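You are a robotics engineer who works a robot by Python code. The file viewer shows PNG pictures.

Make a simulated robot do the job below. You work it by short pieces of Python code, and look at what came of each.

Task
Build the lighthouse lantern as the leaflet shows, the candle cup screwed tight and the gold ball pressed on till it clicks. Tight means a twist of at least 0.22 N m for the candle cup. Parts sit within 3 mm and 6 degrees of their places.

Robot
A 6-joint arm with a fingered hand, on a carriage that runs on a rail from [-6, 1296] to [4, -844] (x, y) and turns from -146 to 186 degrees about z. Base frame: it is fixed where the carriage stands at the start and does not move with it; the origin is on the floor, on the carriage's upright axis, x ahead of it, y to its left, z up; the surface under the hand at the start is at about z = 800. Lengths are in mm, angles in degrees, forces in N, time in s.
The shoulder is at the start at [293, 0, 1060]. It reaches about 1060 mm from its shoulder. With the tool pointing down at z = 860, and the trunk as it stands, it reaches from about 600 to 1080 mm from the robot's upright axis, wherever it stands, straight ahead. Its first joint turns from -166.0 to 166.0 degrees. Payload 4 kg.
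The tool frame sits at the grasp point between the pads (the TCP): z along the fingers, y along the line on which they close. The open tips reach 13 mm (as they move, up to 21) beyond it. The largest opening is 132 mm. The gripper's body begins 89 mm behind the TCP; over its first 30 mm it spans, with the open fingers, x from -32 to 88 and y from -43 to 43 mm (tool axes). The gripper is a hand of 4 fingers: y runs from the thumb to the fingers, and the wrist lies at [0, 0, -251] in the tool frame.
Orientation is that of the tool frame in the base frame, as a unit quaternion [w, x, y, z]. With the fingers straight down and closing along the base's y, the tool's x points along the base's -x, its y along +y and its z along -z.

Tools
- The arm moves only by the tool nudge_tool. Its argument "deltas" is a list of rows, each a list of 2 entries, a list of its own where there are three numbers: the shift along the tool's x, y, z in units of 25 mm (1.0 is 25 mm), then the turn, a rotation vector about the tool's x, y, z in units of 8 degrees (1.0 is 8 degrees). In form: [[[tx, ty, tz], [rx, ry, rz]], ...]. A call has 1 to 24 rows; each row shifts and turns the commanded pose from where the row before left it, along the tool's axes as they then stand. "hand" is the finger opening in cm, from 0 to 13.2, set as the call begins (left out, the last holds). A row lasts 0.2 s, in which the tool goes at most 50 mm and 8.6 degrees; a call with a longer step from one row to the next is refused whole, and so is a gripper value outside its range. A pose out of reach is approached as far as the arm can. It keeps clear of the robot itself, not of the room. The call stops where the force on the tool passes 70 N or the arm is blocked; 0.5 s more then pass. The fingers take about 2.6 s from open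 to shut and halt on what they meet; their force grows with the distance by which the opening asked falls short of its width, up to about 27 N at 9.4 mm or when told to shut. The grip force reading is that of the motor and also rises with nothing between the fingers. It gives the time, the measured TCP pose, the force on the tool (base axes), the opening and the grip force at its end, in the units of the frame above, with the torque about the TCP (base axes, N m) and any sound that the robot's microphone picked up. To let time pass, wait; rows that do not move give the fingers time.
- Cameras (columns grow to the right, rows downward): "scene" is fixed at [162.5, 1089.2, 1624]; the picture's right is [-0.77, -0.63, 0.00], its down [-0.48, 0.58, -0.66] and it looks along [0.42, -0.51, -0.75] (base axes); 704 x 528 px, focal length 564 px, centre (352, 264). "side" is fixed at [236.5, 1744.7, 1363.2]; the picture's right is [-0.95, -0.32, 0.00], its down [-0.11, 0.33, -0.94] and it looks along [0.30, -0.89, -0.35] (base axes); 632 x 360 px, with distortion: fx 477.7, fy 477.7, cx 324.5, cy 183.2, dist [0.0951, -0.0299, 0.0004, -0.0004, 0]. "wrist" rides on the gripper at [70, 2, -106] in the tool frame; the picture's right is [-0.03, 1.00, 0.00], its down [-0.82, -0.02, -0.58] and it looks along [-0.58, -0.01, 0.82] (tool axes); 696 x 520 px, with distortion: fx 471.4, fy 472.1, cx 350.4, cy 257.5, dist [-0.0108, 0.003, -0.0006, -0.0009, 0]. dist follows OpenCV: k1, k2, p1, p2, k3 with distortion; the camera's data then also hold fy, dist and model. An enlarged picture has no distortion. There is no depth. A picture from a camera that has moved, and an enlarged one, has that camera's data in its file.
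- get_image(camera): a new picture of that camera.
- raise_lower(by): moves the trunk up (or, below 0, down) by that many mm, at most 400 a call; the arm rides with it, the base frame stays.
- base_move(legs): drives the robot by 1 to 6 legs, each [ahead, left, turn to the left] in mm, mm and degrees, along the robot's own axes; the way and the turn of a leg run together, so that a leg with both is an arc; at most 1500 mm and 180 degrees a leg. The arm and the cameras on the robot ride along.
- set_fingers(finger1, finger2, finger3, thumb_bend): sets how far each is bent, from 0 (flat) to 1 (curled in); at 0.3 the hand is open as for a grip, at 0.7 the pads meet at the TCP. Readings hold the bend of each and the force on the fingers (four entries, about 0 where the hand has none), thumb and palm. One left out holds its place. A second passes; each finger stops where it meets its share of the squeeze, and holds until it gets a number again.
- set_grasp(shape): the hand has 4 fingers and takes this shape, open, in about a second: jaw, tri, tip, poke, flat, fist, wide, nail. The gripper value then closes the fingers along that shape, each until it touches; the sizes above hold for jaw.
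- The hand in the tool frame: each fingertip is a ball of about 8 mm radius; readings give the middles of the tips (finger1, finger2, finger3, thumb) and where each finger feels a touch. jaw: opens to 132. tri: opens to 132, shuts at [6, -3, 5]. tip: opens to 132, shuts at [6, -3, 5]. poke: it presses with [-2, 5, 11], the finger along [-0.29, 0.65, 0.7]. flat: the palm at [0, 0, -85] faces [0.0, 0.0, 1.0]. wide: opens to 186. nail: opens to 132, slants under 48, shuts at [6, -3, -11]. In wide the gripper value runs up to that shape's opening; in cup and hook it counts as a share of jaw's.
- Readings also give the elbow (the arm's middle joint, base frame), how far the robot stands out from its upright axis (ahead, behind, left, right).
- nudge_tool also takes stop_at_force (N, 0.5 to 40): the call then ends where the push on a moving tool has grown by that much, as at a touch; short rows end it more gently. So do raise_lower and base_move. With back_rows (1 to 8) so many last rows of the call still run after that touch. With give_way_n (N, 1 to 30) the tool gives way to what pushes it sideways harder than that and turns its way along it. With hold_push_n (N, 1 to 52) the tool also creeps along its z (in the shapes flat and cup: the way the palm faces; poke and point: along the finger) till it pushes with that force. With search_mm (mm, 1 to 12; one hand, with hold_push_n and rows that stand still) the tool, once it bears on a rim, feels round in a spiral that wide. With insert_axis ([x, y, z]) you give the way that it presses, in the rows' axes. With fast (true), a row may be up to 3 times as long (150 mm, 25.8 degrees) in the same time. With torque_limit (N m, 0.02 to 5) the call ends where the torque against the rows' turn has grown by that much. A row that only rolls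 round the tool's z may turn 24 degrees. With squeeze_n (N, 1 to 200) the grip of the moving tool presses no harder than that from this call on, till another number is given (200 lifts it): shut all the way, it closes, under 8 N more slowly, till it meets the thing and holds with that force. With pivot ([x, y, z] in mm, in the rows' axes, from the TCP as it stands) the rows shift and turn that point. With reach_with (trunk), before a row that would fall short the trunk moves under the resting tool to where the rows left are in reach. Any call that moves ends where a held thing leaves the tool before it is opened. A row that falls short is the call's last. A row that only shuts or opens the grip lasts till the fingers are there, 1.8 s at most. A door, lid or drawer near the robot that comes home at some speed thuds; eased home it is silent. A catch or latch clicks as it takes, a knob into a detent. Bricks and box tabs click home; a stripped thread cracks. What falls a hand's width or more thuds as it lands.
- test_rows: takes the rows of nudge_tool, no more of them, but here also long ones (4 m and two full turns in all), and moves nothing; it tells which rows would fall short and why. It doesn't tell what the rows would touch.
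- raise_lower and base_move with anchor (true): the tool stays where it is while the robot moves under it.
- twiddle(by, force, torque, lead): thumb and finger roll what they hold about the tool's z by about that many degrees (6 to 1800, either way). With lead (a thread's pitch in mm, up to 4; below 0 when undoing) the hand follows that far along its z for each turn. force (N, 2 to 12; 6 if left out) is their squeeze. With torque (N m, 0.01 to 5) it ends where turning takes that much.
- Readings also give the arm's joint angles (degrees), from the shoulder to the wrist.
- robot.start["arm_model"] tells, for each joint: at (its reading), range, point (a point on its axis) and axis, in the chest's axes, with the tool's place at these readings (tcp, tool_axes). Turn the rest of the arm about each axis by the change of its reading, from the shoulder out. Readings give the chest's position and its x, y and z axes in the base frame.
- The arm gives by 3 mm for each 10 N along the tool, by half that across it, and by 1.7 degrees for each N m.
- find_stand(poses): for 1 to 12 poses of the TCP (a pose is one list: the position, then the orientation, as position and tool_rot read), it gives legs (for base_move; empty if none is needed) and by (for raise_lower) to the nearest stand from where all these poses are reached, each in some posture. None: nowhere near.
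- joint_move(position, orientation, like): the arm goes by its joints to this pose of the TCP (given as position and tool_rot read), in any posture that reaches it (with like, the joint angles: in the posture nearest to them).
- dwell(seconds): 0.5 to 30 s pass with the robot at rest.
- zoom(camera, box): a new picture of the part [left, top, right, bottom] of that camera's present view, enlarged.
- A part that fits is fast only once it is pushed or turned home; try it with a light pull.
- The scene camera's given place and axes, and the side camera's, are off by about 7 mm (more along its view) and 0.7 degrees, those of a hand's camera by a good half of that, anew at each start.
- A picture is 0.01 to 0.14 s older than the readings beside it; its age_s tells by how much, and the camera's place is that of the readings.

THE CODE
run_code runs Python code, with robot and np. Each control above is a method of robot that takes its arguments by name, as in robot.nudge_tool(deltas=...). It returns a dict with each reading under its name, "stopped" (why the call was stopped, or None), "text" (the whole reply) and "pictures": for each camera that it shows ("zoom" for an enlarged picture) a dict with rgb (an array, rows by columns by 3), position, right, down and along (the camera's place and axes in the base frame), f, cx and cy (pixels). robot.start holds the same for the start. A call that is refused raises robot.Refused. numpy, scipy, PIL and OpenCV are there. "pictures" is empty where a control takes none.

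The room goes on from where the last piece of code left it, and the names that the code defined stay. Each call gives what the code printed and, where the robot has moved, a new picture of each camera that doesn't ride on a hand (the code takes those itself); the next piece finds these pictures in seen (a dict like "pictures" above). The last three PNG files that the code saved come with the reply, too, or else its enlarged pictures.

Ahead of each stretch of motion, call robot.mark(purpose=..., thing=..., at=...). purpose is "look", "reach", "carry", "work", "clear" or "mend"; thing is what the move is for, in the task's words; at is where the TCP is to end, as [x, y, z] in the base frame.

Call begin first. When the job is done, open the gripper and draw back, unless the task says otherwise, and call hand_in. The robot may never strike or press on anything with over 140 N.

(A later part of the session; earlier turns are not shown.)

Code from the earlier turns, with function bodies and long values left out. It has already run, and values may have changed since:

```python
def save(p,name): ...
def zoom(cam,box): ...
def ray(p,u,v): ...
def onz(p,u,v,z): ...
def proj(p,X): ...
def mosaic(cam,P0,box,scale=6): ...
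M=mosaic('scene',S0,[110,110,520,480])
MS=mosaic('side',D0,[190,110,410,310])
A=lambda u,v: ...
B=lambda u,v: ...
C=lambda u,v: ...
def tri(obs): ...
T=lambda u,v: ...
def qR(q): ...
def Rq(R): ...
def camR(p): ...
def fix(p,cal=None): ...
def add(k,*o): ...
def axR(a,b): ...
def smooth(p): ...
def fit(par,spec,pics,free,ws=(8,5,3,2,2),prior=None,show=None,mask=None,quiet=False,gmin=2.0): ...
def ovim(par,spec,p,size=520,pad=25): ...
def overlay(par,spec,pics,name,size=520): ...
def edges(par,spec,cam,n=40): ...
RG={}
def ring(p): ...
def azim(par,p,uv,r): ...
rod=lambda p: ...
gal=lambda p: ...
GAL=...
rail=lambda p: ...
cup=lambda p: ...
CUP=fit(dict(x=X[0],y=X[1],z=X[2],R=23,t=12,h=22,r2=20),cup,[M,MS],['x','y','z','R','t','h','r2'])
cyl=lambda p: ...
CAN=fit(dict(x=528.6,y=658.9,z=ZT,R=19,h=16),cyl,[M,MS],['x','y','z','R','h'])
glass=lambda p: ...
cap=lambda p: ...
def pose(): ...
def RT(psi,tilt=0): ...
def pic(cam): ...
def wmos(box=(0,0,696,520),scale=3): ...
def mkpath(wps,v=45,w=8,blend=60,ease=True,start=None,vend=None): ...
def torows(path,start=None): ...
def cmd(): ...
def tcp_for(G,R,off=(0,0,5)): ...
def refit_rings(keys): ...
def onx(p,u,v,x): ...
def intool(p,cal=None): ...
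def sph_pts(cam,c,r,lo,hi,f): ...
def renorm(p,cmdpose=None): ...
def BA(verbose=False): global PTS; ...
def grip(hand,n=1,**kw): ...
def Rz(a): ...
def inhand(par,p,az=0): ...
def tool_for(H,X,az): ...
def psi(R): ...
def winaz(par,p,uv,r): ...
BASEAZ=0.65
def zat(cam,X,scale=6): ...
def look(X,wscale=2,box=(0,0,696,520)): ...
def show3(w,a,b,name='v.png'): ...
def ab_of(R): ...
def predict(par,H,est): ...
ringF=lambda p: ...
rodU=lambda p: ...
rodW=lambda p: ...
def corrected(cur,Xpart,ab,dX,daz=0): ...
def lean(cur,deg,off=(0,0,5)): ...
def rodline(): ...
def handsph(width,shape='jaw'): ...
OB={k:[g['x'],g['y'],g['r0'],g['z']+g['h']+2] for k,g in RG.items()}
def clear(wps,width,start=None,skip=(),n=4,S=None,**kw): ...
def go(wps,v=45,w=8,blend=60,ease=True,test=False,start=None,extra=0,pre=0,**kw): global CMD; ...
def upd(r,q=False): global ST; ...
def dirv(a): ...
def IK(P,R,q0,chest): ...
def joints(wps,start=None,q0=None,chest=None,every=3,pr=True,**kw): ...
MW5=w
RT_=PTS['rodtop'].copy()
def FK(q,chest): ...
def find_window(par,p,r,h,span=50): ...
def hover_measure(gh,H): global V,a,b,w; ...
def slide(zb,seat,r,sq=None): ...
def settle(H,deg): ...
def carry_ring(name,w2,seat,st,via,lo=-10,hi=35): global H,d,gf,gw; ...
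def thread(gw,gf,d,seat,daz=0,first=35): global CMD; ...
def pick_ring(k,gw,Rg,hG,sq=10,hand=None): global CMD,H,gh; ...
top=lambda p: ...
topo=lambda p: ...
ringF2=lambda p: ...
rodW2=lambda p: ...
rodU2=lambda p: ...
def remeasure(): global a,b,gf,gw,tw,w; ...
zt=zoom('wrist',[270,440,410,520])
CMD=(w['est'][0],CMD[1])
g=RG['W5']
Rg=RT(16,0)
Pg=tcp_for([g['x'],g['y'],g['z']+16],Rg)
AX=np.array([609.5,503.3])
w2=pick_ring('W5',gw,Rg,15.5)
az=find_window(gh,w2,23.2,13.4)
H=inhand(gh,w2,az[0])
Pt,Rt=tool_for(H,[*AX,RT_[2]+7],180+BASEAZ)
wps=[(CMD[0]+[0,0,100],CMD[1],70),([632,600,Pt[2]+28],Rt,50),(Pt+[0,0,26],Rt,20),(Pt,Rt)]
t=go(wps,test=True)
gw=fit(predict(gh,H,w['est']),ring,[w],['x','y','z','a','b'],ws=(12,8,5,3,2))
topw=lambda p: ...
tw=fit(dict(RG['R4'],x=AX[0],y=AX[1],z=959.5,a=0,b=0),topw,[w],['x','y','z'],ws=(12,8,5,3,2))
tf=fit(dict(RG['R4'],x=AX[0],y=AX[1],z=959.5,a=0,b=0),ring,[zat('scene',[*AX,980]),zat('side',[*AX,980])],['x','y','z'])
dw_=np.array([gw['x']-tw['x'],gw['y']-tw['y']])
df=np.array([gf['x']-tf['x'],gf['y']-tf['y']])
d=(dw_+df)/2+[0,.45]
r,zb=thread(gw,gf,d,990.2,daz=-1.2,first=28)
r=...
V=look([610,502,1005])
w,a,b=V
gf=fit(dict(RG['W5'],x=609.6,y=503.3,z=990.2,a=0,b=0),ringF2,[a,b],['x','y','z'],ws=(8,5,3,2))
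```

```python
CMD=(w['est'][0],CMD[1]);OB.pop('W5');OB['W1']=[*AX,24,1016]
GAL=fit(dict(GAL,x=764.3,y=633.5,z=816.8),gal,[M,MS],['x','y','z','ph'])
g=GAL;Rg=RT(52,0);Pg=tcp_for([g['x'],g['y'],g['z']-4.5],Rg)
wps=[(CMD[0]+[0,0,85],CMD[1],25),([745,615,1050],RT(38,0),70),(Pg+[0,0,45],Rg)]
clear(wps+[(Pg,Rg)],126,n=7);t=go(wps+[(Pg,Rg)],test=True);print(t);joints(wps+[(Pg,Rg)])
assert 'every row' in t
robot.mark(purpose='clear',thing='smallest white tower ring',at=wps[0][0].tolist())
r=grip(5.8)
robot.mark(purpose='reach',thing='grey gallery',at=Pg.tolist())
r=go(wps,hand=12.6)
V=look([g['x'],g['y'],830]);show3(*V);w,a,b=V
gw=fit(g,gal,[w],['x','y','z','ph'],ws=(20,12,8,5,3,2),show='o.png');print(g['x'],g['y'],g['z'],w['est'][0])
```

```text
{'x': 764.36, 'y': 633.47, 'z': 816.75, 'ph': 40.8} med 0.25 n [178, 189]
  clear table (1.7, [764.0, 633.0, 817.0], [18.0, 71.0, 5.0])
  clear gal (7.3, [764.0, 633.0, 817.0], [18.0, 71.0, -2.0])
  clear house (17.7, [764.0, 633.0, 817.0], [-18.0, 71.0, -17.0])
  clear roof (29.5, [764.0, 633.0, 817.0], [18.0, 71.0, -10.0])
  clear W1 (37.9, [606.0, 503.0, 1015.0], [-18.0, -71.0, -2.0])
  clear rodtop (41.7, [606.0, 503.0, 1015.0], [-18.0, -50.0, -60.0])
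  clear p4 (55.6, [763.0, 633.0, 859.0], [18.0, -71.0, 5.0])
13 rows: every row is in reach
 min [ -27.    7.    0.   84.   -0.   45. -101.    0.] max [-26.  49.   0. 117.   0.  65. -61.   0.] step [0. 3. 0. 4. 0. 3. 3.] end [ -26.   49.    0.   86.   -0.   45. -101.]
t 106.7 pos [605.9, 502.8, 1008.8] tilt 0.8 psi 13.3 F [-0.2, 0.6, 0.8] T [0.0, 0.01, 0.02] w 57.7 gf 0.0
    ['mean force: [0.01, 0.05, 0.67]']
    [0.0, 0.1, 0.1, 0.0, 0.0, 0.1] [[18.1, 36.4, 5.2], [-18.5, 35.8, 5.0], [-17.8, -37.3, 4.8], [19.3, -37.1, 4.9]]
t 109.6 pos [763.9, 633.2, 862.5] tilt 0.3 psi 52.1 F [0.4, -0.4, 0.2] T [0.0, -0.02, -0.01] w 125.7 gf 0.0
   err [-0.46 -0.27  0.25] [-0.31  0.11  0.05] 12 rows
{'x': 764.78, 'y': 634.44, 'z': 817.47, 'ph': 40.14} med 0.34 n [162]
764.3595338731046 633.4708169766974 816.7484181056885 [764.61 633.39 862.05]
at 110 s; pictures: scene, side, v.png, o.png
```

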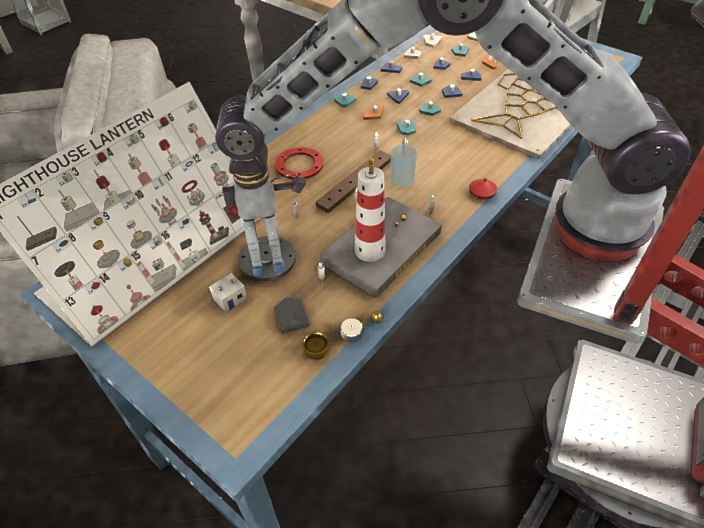

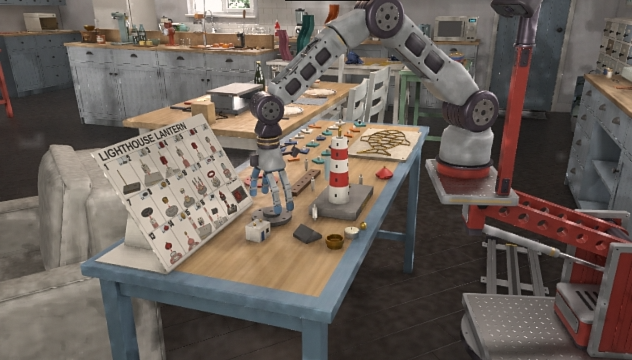

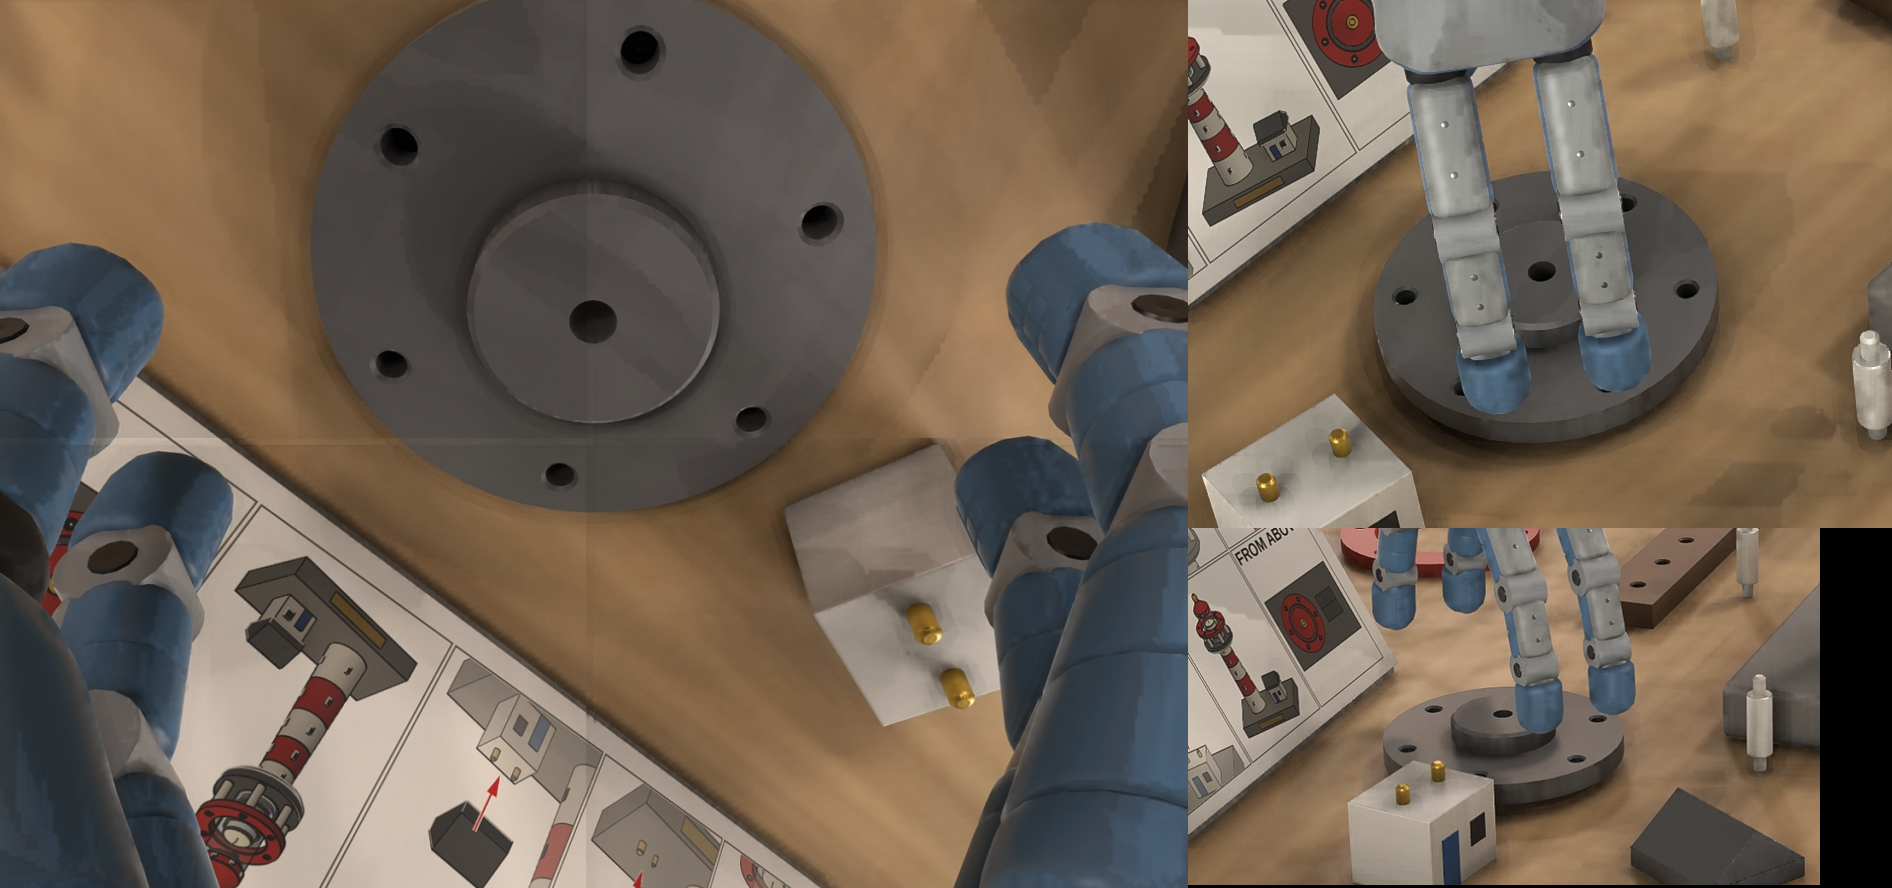

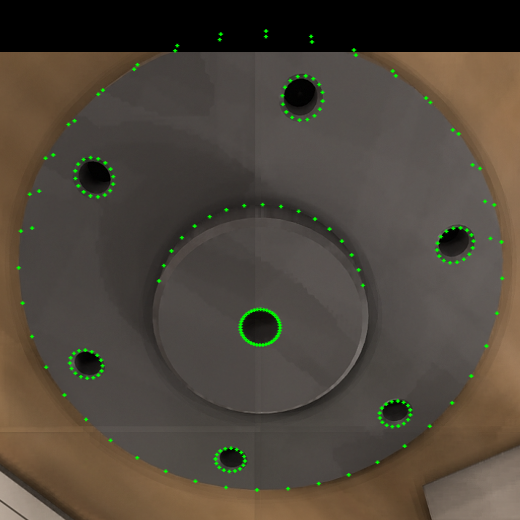

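```python
def holes(p,dz=0,r=None,vis='all'):return [('c',dz,r,vis,46*np.cos(np.radians(p['ph']+60*i)),46*np.sin(np.radians(p['ph']+60*i))) for i in range(6)]
galw=lambda p:[('c',0,p['R'],'all'),('c',p['hb'],p['rh'],'all')]+holes(p,-p['dc'],p['r7'])
gw=fit(dict(gw,dc=1.0,r7=3.25,ph=40.8),galw,[w],['x','y','z','ph','dc','r7'],ws=(5,3,2))
CMD=(w['est'][0],CMD[1]);Pg=tcp_for([gw['x'],gw['y'],gw['z']-4.7],Rg)
go([(Pg,Rg)],v=18);grip(0,squeeze_n=12)
w2=renorm(wmos(scale=2),CMD);w2['wk']=1.5;CMD=(w2['est'][0],CMD[1])
gh=fit(dict(gw),galw,[w2],['x','y','z','a','b','ph'],ws=(20,12,8,5,3,2),show='o.png')
H=inhand(gh,w2,gh['ph'])
Pt,Rt=tool_for(H,[*AX,RT_[2]+16+7],30+BASEAZ);print(Pt,psi(Rt))
wps=[(CMD[0]+[0,0,270],CMD[1],50),(Pt+[0,0,28],Rt,22),(Pt,Rt)]
t=go(wps,test=True);print(t)
```

```text
{'x': 764.82, 'y': 634.5, 'z': 817.35, 'ph': 40.62, 'dc': 1.09, 'r7': 3.33} med 0.15 n [172]
t 111.0 pos [763.4, 633.1, 817.4] tilt 0.3 psi 52.1 F [0.2, 0.1, 0.1] T [0.02, 0.0, -0.01] w 125.7 gf 0.2
   err [-1.42 -1.4  -0.25] [-0.31  0.11  0.05] 5 rows
t 112.9 pos [763.5, 633.0, 817.2] tilt 0.3 psi 52.1 F [-1.0, 0.2, 0.0] T [0.0, -0.03, 0.0] w 101.3 gf 12.2
    ['mean force: [-0.04, 0.06, 0.14]']
    [9.9, 10.6, 10.9, 0.0, 9.5, 0.1] [[18.1, 57.8, 5.9], [-17.8, 57.8, 5.4], [-18.4, -57.9, 6.4], [19.1, -57.5, 5.1]]
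{'x': 765.04, 'y': 633.57, 'z': 817.55, 'a': -0.01, 'b': -0.01, 'ph': 39.94} med 0.16 n [171]
[ 608.95  503.4  1072.82] 42.738315923709884
13 rows: every row is in reach
at 113 s; pictures: scene, side, o.png
```

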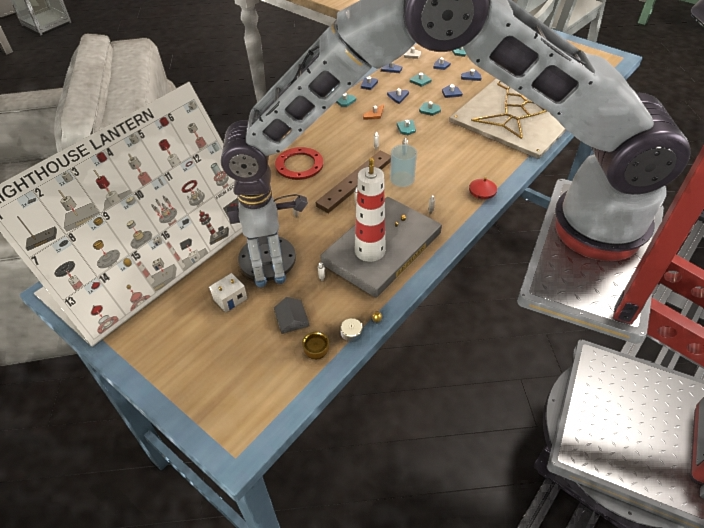

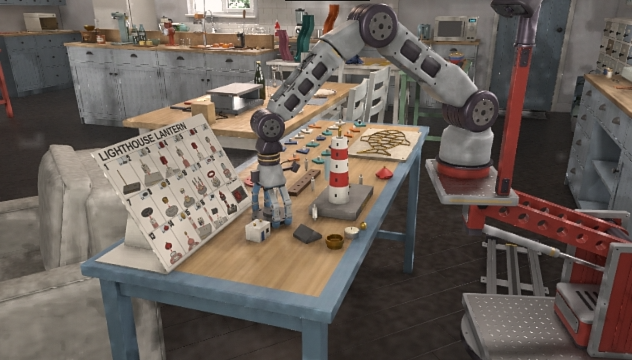

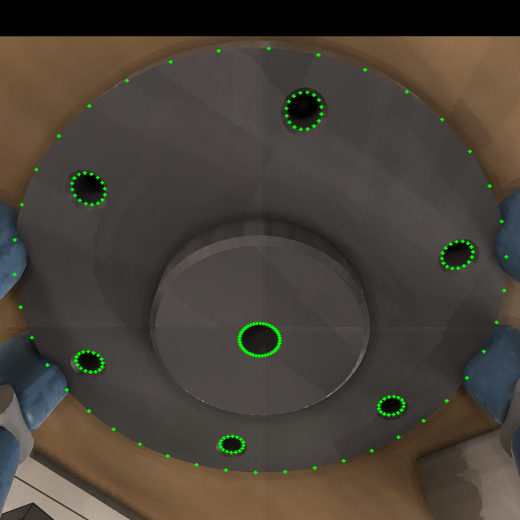

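```python
Pt,Rt=tool_for(H,[*AX,RT_[2]+16+7],31.2+BASEAZ)
wps=[(CMD[0]+[0,0,270],CMD[1],60),(Pt+[0,0,28],Rt,22),(Pt,Rt)]
robot.mark(purpose='carry',thing='grey gallery',at=(Pt-[0,0,40]).tolist())
go(wps)
V=look([*AX,1055]);show3(*V);w,a,b=V
p0=predict(gh,H,w['est']);p0['ph']=31.85
gw=fit(p0,galw,[w],['x','y','z','a','b','ph'],ws=(12,8,5,3,2))
galF=lambda p:[('c',0,p['R'],'all'),('c',-10,p['R'],'front'),('c',p['hb'],p['rh'],'all')]
gf=fit(gw,galF,[a,b],['x','y','z'],ws=(10,8,5,3,2))
save(np.hstack([ovim(gw,galw,w,600),ovim(gf,galF,a,600),ovim(gf,galF,b,600)]),'o.png')
tf=fit(dict(RG['W5'],x=AX[0],y=AX[1],z=990.3,a=0,b=0),ring,[zat('side',[*AX,1000]),zat('scene',[*AX,1000])],['x','y','z'],ws=(3,2))
```

```text
t 116.0 pos [608.1, 503.1, 1072.6] tilt 0.4 psi 44.0 F [0.0, -0.5, -0.5] T [-0.01, 0.03, 0.0] w 100.5 gf 12.1
   err [-0.85 -0.29 -0.22] [0.05 0.11 0.11] 13 rows
{'x': 609.52, 'y': 503.74, 'z': 1072.68, 'a': 0.16, 'b': -0.07, 'ph': 32.07} med 0.15 n [171]
{'x': 609.02, 'y': 502.55, 'z': 1073.31} med 0.26 n [76, 78]
{'x': 609.62, 'y': 503.4, 'z': 990.45} med 0.52 n [104, 72]
at 116 s; pictures: scene, side, v.png, o.png
```

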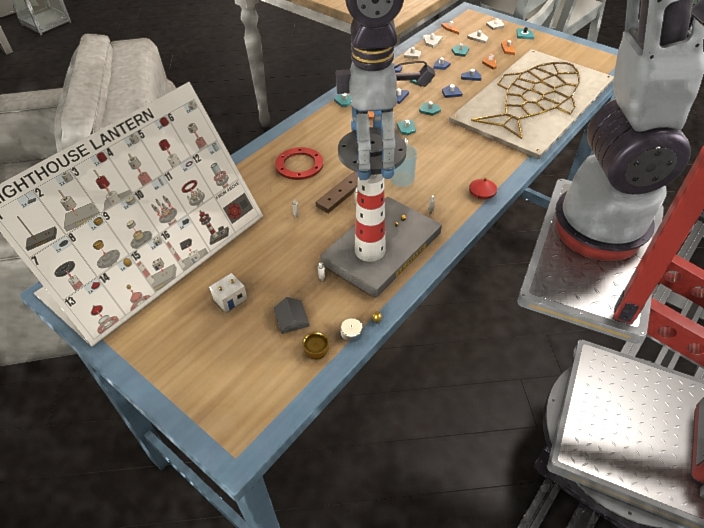

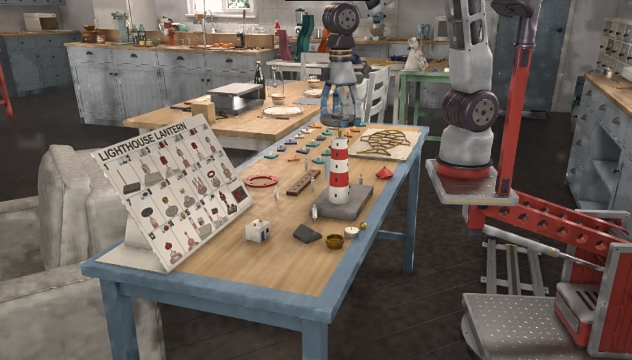

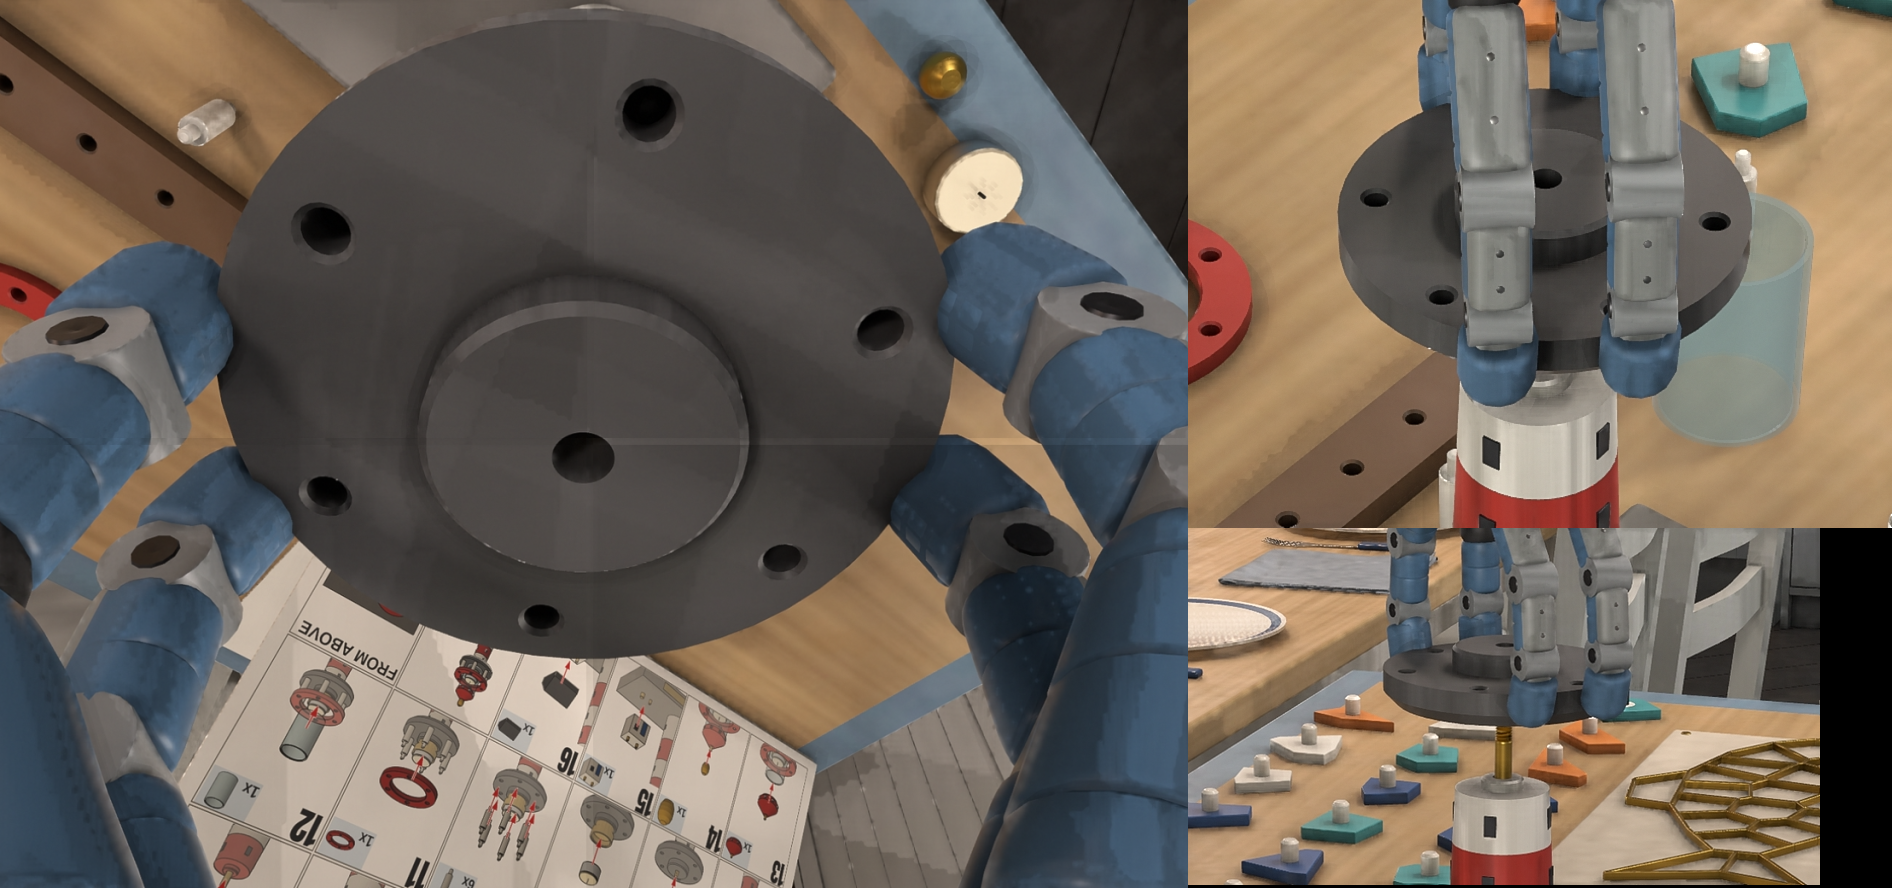

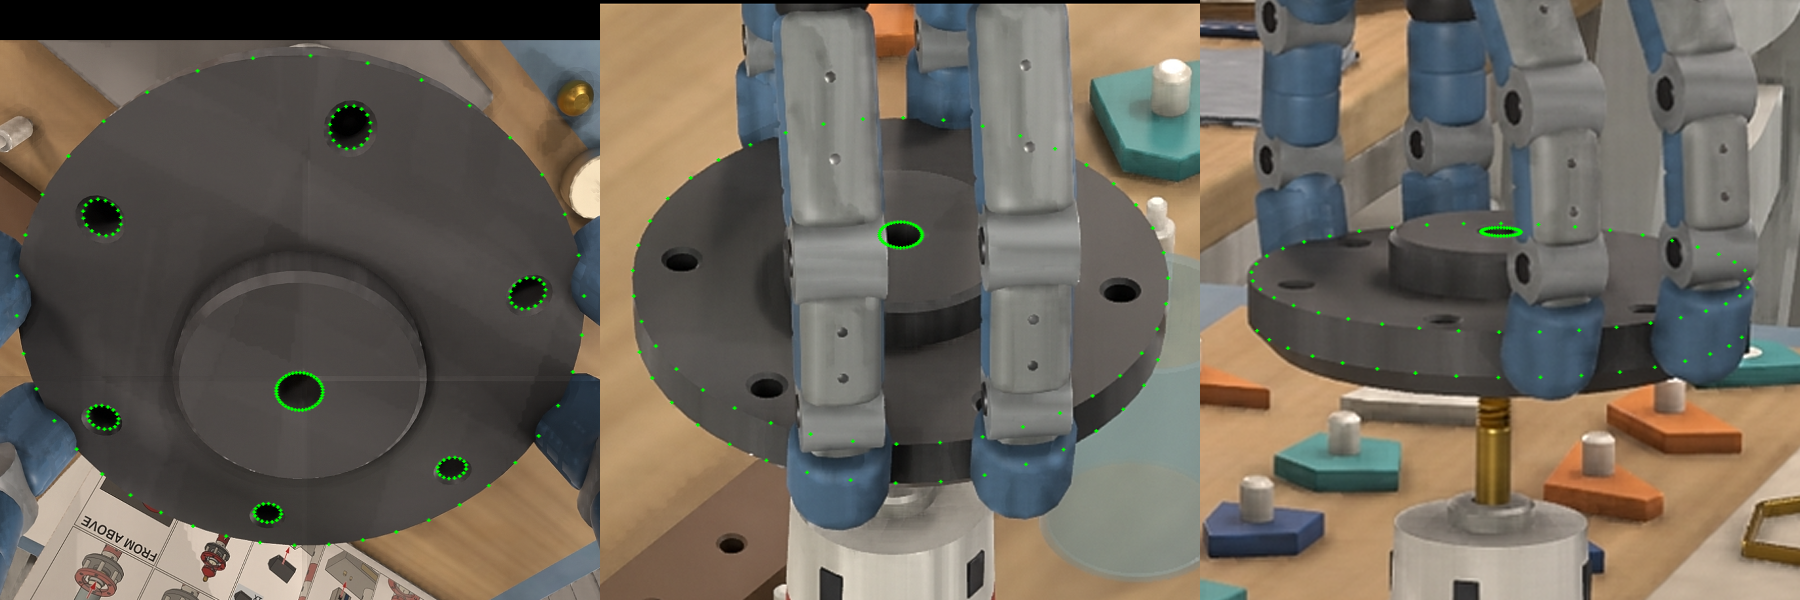

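```python
CMD=(w['est'][0],CMD[1]);P1=CMD[0]+[.35,.5,-2]
r=go([(P1,CMD[1],1),(P1-[0,0,31],CMD[1])],v=5,ease=False,stop_at_force=7)
if not r['stopped']:
    F=np.array(r['contact_force'][:2]);s=np.r_[np.where(np.abs(F)>1.2,F*.15,0),0]
    r=go([(CMD[0]+s-[0,0,14],CMD[1])],v=2.5,ease=False,stop_at_force=5)
V=look([*AX,1035]);show3(*V);w,a,b=V
gf=fit(dict(gf,x=AX[0],y=AX[1],z=1032.5),galF,[a,b],['x','y','z'],ws=(8,5,3,2))
```

```text
t 117.9 pos [608.5, 504.2, 1039.7] tilt 0.5 psi 44.2 F [-3.0, -1.6, 0.3] T [-0.01, 0.01, 0.01] w 100.5 gf 11.5
   err [-0.63 -0.02 -0.21] [0.01 0.21 0.22] 7 rows
t 119.5 pos [609.4, 503.9, 1031.7] tilt 0.4 psi 44.2 F [-1.0, -1.0, 1.2] T [0.01, -0.01, -0.04] w 100.5 gf 11.3
    ["stopped in row 5: the force on the tool changed by as much as was asked; the commanded pose now lies on the row's line, as far along as the tool got"]
{'x': 609.6, 'y': 503.83, 'z': 1032.46} med 0.47 n [71, 72]
at 119 s; pictures: scene, side, v.png
```

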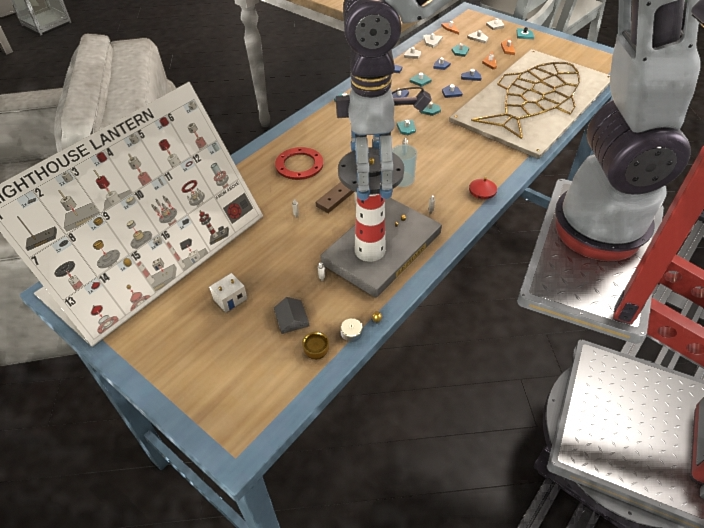

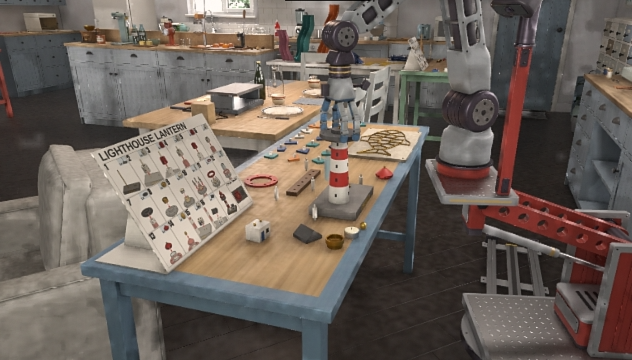

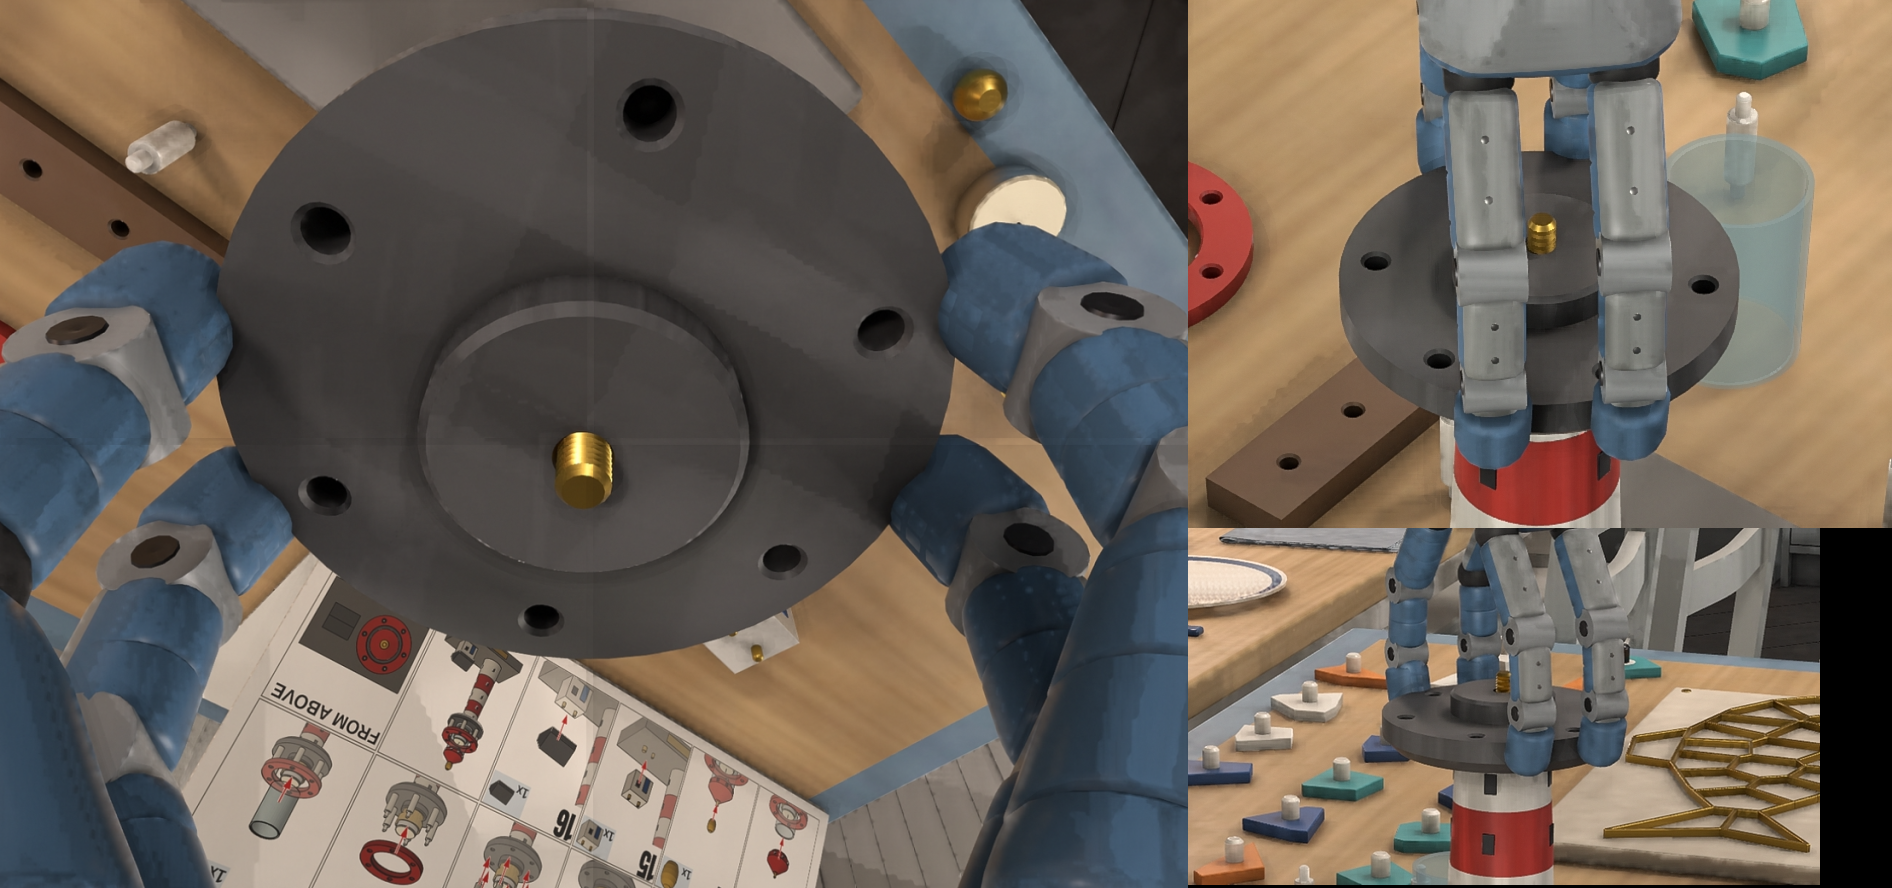

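```python
f=fix(M)
for uv in((529,743),(697,697)):print(onz(f,*C(*uv),801))
for uv in((527,727),(695,679),(484,588),(648,541)):print(onz(f,*C(*uv),807))
def prism(p):
    Q=Rz(p['ph']);L,W,e,h=p['L']/2,p['W']/2,p['e'],p['hr'];P=lambda *v:Q@np.array(v)
    return P,L,W,e,h
def roofM(p):   # ph: ridge direction, pointing to the end that faces the fixed cameras
    P,L,W,e,h=prism(p)
    return [('l',P(L,-W,0),P(L,W,0)),('l',P(-L,-W,e),P(-L,0,h)),('l',P(-L,W,e),P(-L,0,h)),('l',P(-L,W,e),P(L,W,e)),('l',P(-L,-W,e),P(L,-W,e)),('l',P(L,-W,e),P(L,0,h)),('l',P(L,W,e),P(L,0,h)),('l',P(L,0,h),P(-L,0,h))]
c4=np.array([onz(f,*C(*uv),807) for uv in((527,727),(695,679),(484,588),(648,541))]);dv=(c4[0]+c4[1]-c4[2]-c4[3])/2
ROOF=dict(x=c4[:,0].mean(),y=c4[:,1].mean(),z=801,ph=np.degrees(np.arctan2(dv[1],dv[0])),L=np.linalg.norm(dv),W=np.linalg.norm(c4[0]-c4[1]),e=6,hr=24);print(ROOF)
ROOF=fit(ROOF,roofM,[M,MW5],['x','y','ph','L','W','e','hr'],ws=(8,5,3,2),gmin=1)
def houseM(p):  # ph: along the house, from the window end to the door end; front is +y side
    Q=Rz(p['ph']);L,W,h=p['L']/2,p['W']/2,p['h'];P=lambda *v:Q@np.array(v)
    return [('l',P(-L,W,0),P(L,W,0)),('l',P(L,W,0),P(L,-W,0)),('l',P(-L,W,h),P(L,W,h)),('l',P(L,W,h),P(L,-W,h)),('l',P(-L,-W,h),P(L,-W,h)),('l',P(-L,W,h),P(-L,-W,h)),('l',P(-L,W,0),P(-L,W,h)),('l',P(L,-W,0),P(L,-W,h))]
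hc=(PTS['hp1']+PTS['hp2'])/2;dv=PTS['hp1']-PTS['hp2']
HOUSE=fit(dict(x=hc[0],y=hc[1],z=801,ph=np.degrees(np.arctan2(dv[1],dv[0])),L=50,W=38,h=37),houseM,[M,MS],['x','y','ph','L','W','h'],ws=(10,8,5,3,2))
cup=lambda p:[('c',0,p['R'],'all'),('c',-p['t'],p['R'],'front'),('s',-p['t'],p['R'],0,p['R'])]
CUP=fit(dict(CUP,x=551,y=726.7,z=823.3,R=23.3,t=11.7),cup,[M,MS,MW5],['x','y','z','R','t'],ws=(4,3,2))
CAN=fit(dict(CAN,x=526.3,y=660,z=801,h=17.5),lambda p:[('s',2,p['R'],p['h']-2,p['R']),('c',p['h'],p['R']-1,'back')],[M,MS],['x','y','R','h'],ws=(4,3,2))
save(np.vstack([np.hstack([ovim(ROOF,roofM,M,450),ovim(ROOF,roofM,MS,450),ovim(ROOF,roofM,MW5,450),ovim(CUP,cup,M,450)]),np.hstack([ovim(HOUSE,houseM,M,450),ovim(HOUSE,houseM,MS,450),ovim(HOUSE,houseM,MW5,450),ovim(CUP,cup,MS,450)])]),'o.png')
```

```text
[621.67 740.47 801.  ]
[594.16 696.78 801.  ]
[622.73 739.32 807.  ]
[595.85 695.2  807.  ]
[669.  710.7 807. ]
[642.4  665.79 807.  ]
{'x': np.float64(632.4947038309224), 'y': np.float64(702.7496420810296), 'z': 801, 'ph': np.float64(147.98334269243486), 'L': np.float64(54.731339114712895), 'W': np.float64(51.66271805721275), 'e': 6, 'hr': 24}
{'x': 631.43, 'y': 704.24, 'ph': 148.17, 'L': 55.72, 'W': 52.87, 'e': 8.28, 'hr': 29.79} med 0.35 n [96, 84]
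{'x': 751.5, 'y': 744.36, 'ph': 81.15, 'L': 48.24, 'W': 42.14, 'h': 37.44} med 0.26 n [94, 93]
{'x': 551.19, 'y': 726.16, 'z': 823.03, 'R': 22.95, 't': 11.83} med 0.22 n [77, 72, 59]
{'x': 526.2, 'y': 660.23, 'R': 19.23, 'h': 18.07} med 0.26 n [31, 37]
at 119 s; pictures: o.png
```

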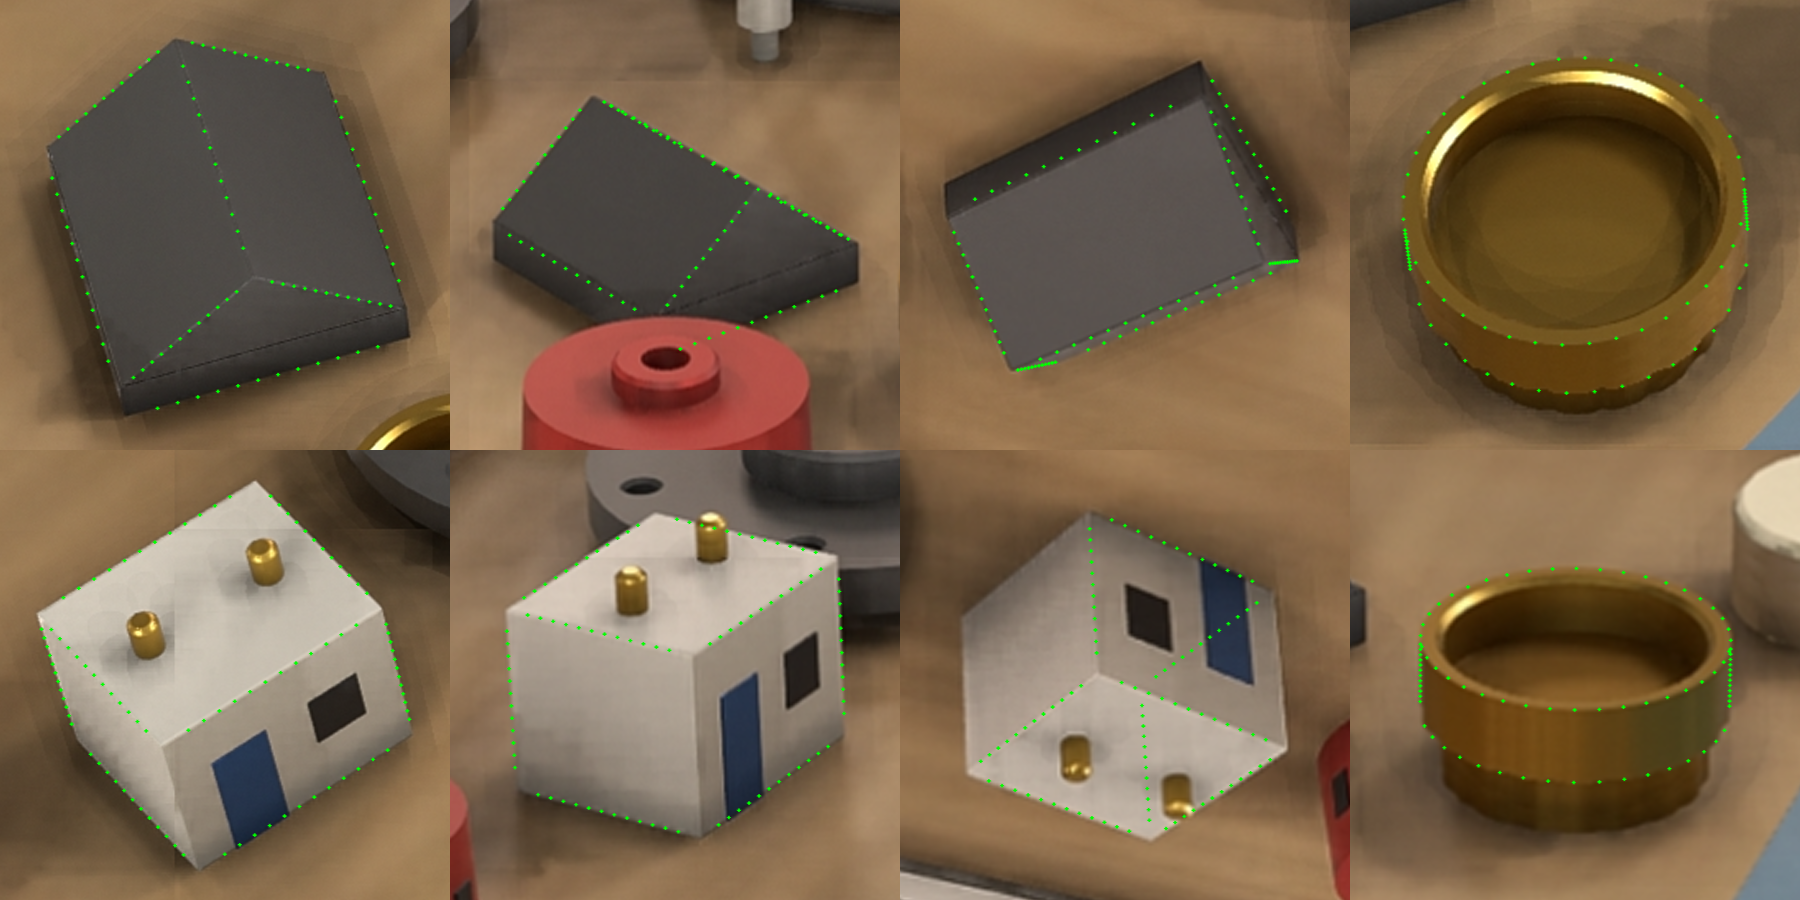

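```python
CMD=(w['est'][0],CMD[1]);OB['gal']=[*AX,56,1033,1016];OB['boss']=[*AX,24.5,1043,1030]
OB.pop('roof');OB.pop('house')
for i,u in enumerate((-17,0,17)):
    for j,(v,zt) in enumerate(((-16,820),(0,831),(16,820))):
        X=Rz(ROOF['ph'])@[u,v,0];OB['roof%d%d'%(i,j)]=[ROOF['x']+X[0],ROOF['y']+X[1],12.5,zt]
OB['house']=[HOUSE['x'],HOUSE['y'],31,846];OB['cup']=[CUP['x'],CUP['y'],23,823];OB['wick']=[CAN['x'],CAN['y'],19,822]
g=CUP;Rg=RT(110,0);Pg=tcp_for([g['x'],g['y'],g['z']-6],Rg)
wps=[(CMD[0]+[0,0,62],CMD[1],20),([565,690,1070],RT(85,0),60),(Pg+[0,0,42],Rg)]
clear(wps,120,n=4);clear([(Pg,Rg)],52,start=wps[-1],n=4);t=go(wps+[(Pg,Rg)],test=True);print(t);joints(wps+[(Pg,Rg)])
assert 'every row' in t
robot.mark(purpose='clear',thing='grey gallery',at=wps[0][0].tolist())
r=go([(CMD[0]+[0,0,45],CMD[1])],hand=12.2,pre=1,v=25,ease=False)
robot.mark(purpose='reach',thing='candle cup',at=Pg.tolist())
r=go([(CMD[0]+[-2,8,17],CMD[1],10)]+wps[1:],hand=5.2)
V=look([g['x'],g['y'],830]);show3(*V);w,a,b=V
cupw=lambda p:[('c',0,p['R'],'all'),('c',0,p['ri'],'all')]
gw=fit(dict(g,ri=20.7),cupw,[w],['x','y','z','ri'],ws=(20,12,8,5,3,2),show='o.png',prior={'z':1,'ri':.3});print(g['x'],g['y'],g['z'],w['est'][0])
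```

```text
clear gal (4.3, [610.0, 504.0, 1038.0], [18.0, -68.0, 5.0])
  clear roof21 (19.5, [551.0, 726.0, 864.0], [18.0, -68.0, 5.0])
  clear roof11 (23.6, [551.0, 726.0, 864.0], [18.0, -68.0, 5.0])
  clear roof20 (29.5, [551.0, 726.0, 864.0], [18.0, -68.0, 5.0])
  clear roof21 (1.0, [551.0, 726.0, 822.0], [18.0, -41.0, -10.0])
  clear roof22 (5.9, [551.0, 726.0, 822.0], [18.0, -37.0, -2.0])
  clear cup (6.0, [551.0, 726.0, 822.0], [18.0, -34.0, 5.0])
  clear table (6.5, [551.0, 726.0, 822.0], [18.0, 34.0, 5.0])
14 rows: every row is in reach
 min [ -48.    7.    0.   95.   -0.   38. -138.    0.] max [-27.  43.   0. 114.  -0.  64. -92.   0.] step [2. 2. 0. 2. 0. 3. 3.] end [ -48.   43.    0.   99.   -0.   38. -138.]
t 121.5 pos [607.2, 503.8, 1076.4] tilt 0.4 psi 44.0 F [-0.3, 0.1, 0.3] T [0.0, 0.02, 0.0] w 122.4 gf 0.2
   err [-2.66 -0.29 -0.38] [-0.06  0.06  0.11] 3 rows
t 124.4 pos [547.9, 728.6, 866.3] tilt 0.2 psi 110.0 F [-0.2, 0.4, -0.1] T [-0.02, -0.02, 0.0] w 51.6 gf 0.0
   err [-3.29  2.44  2.27] [-0.13 -0.19  0.04] 12 rows
{'x': 549.39, 'y': 737.74, 'z': 796.05, 'ri': 22.95} med 0.02 n [80]
551.1899131483532 726.1572918028901 823.0290972750407 [549.15 727.62 865.23]
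at 124 s; pictures: scene, side, v.png, o.png
```

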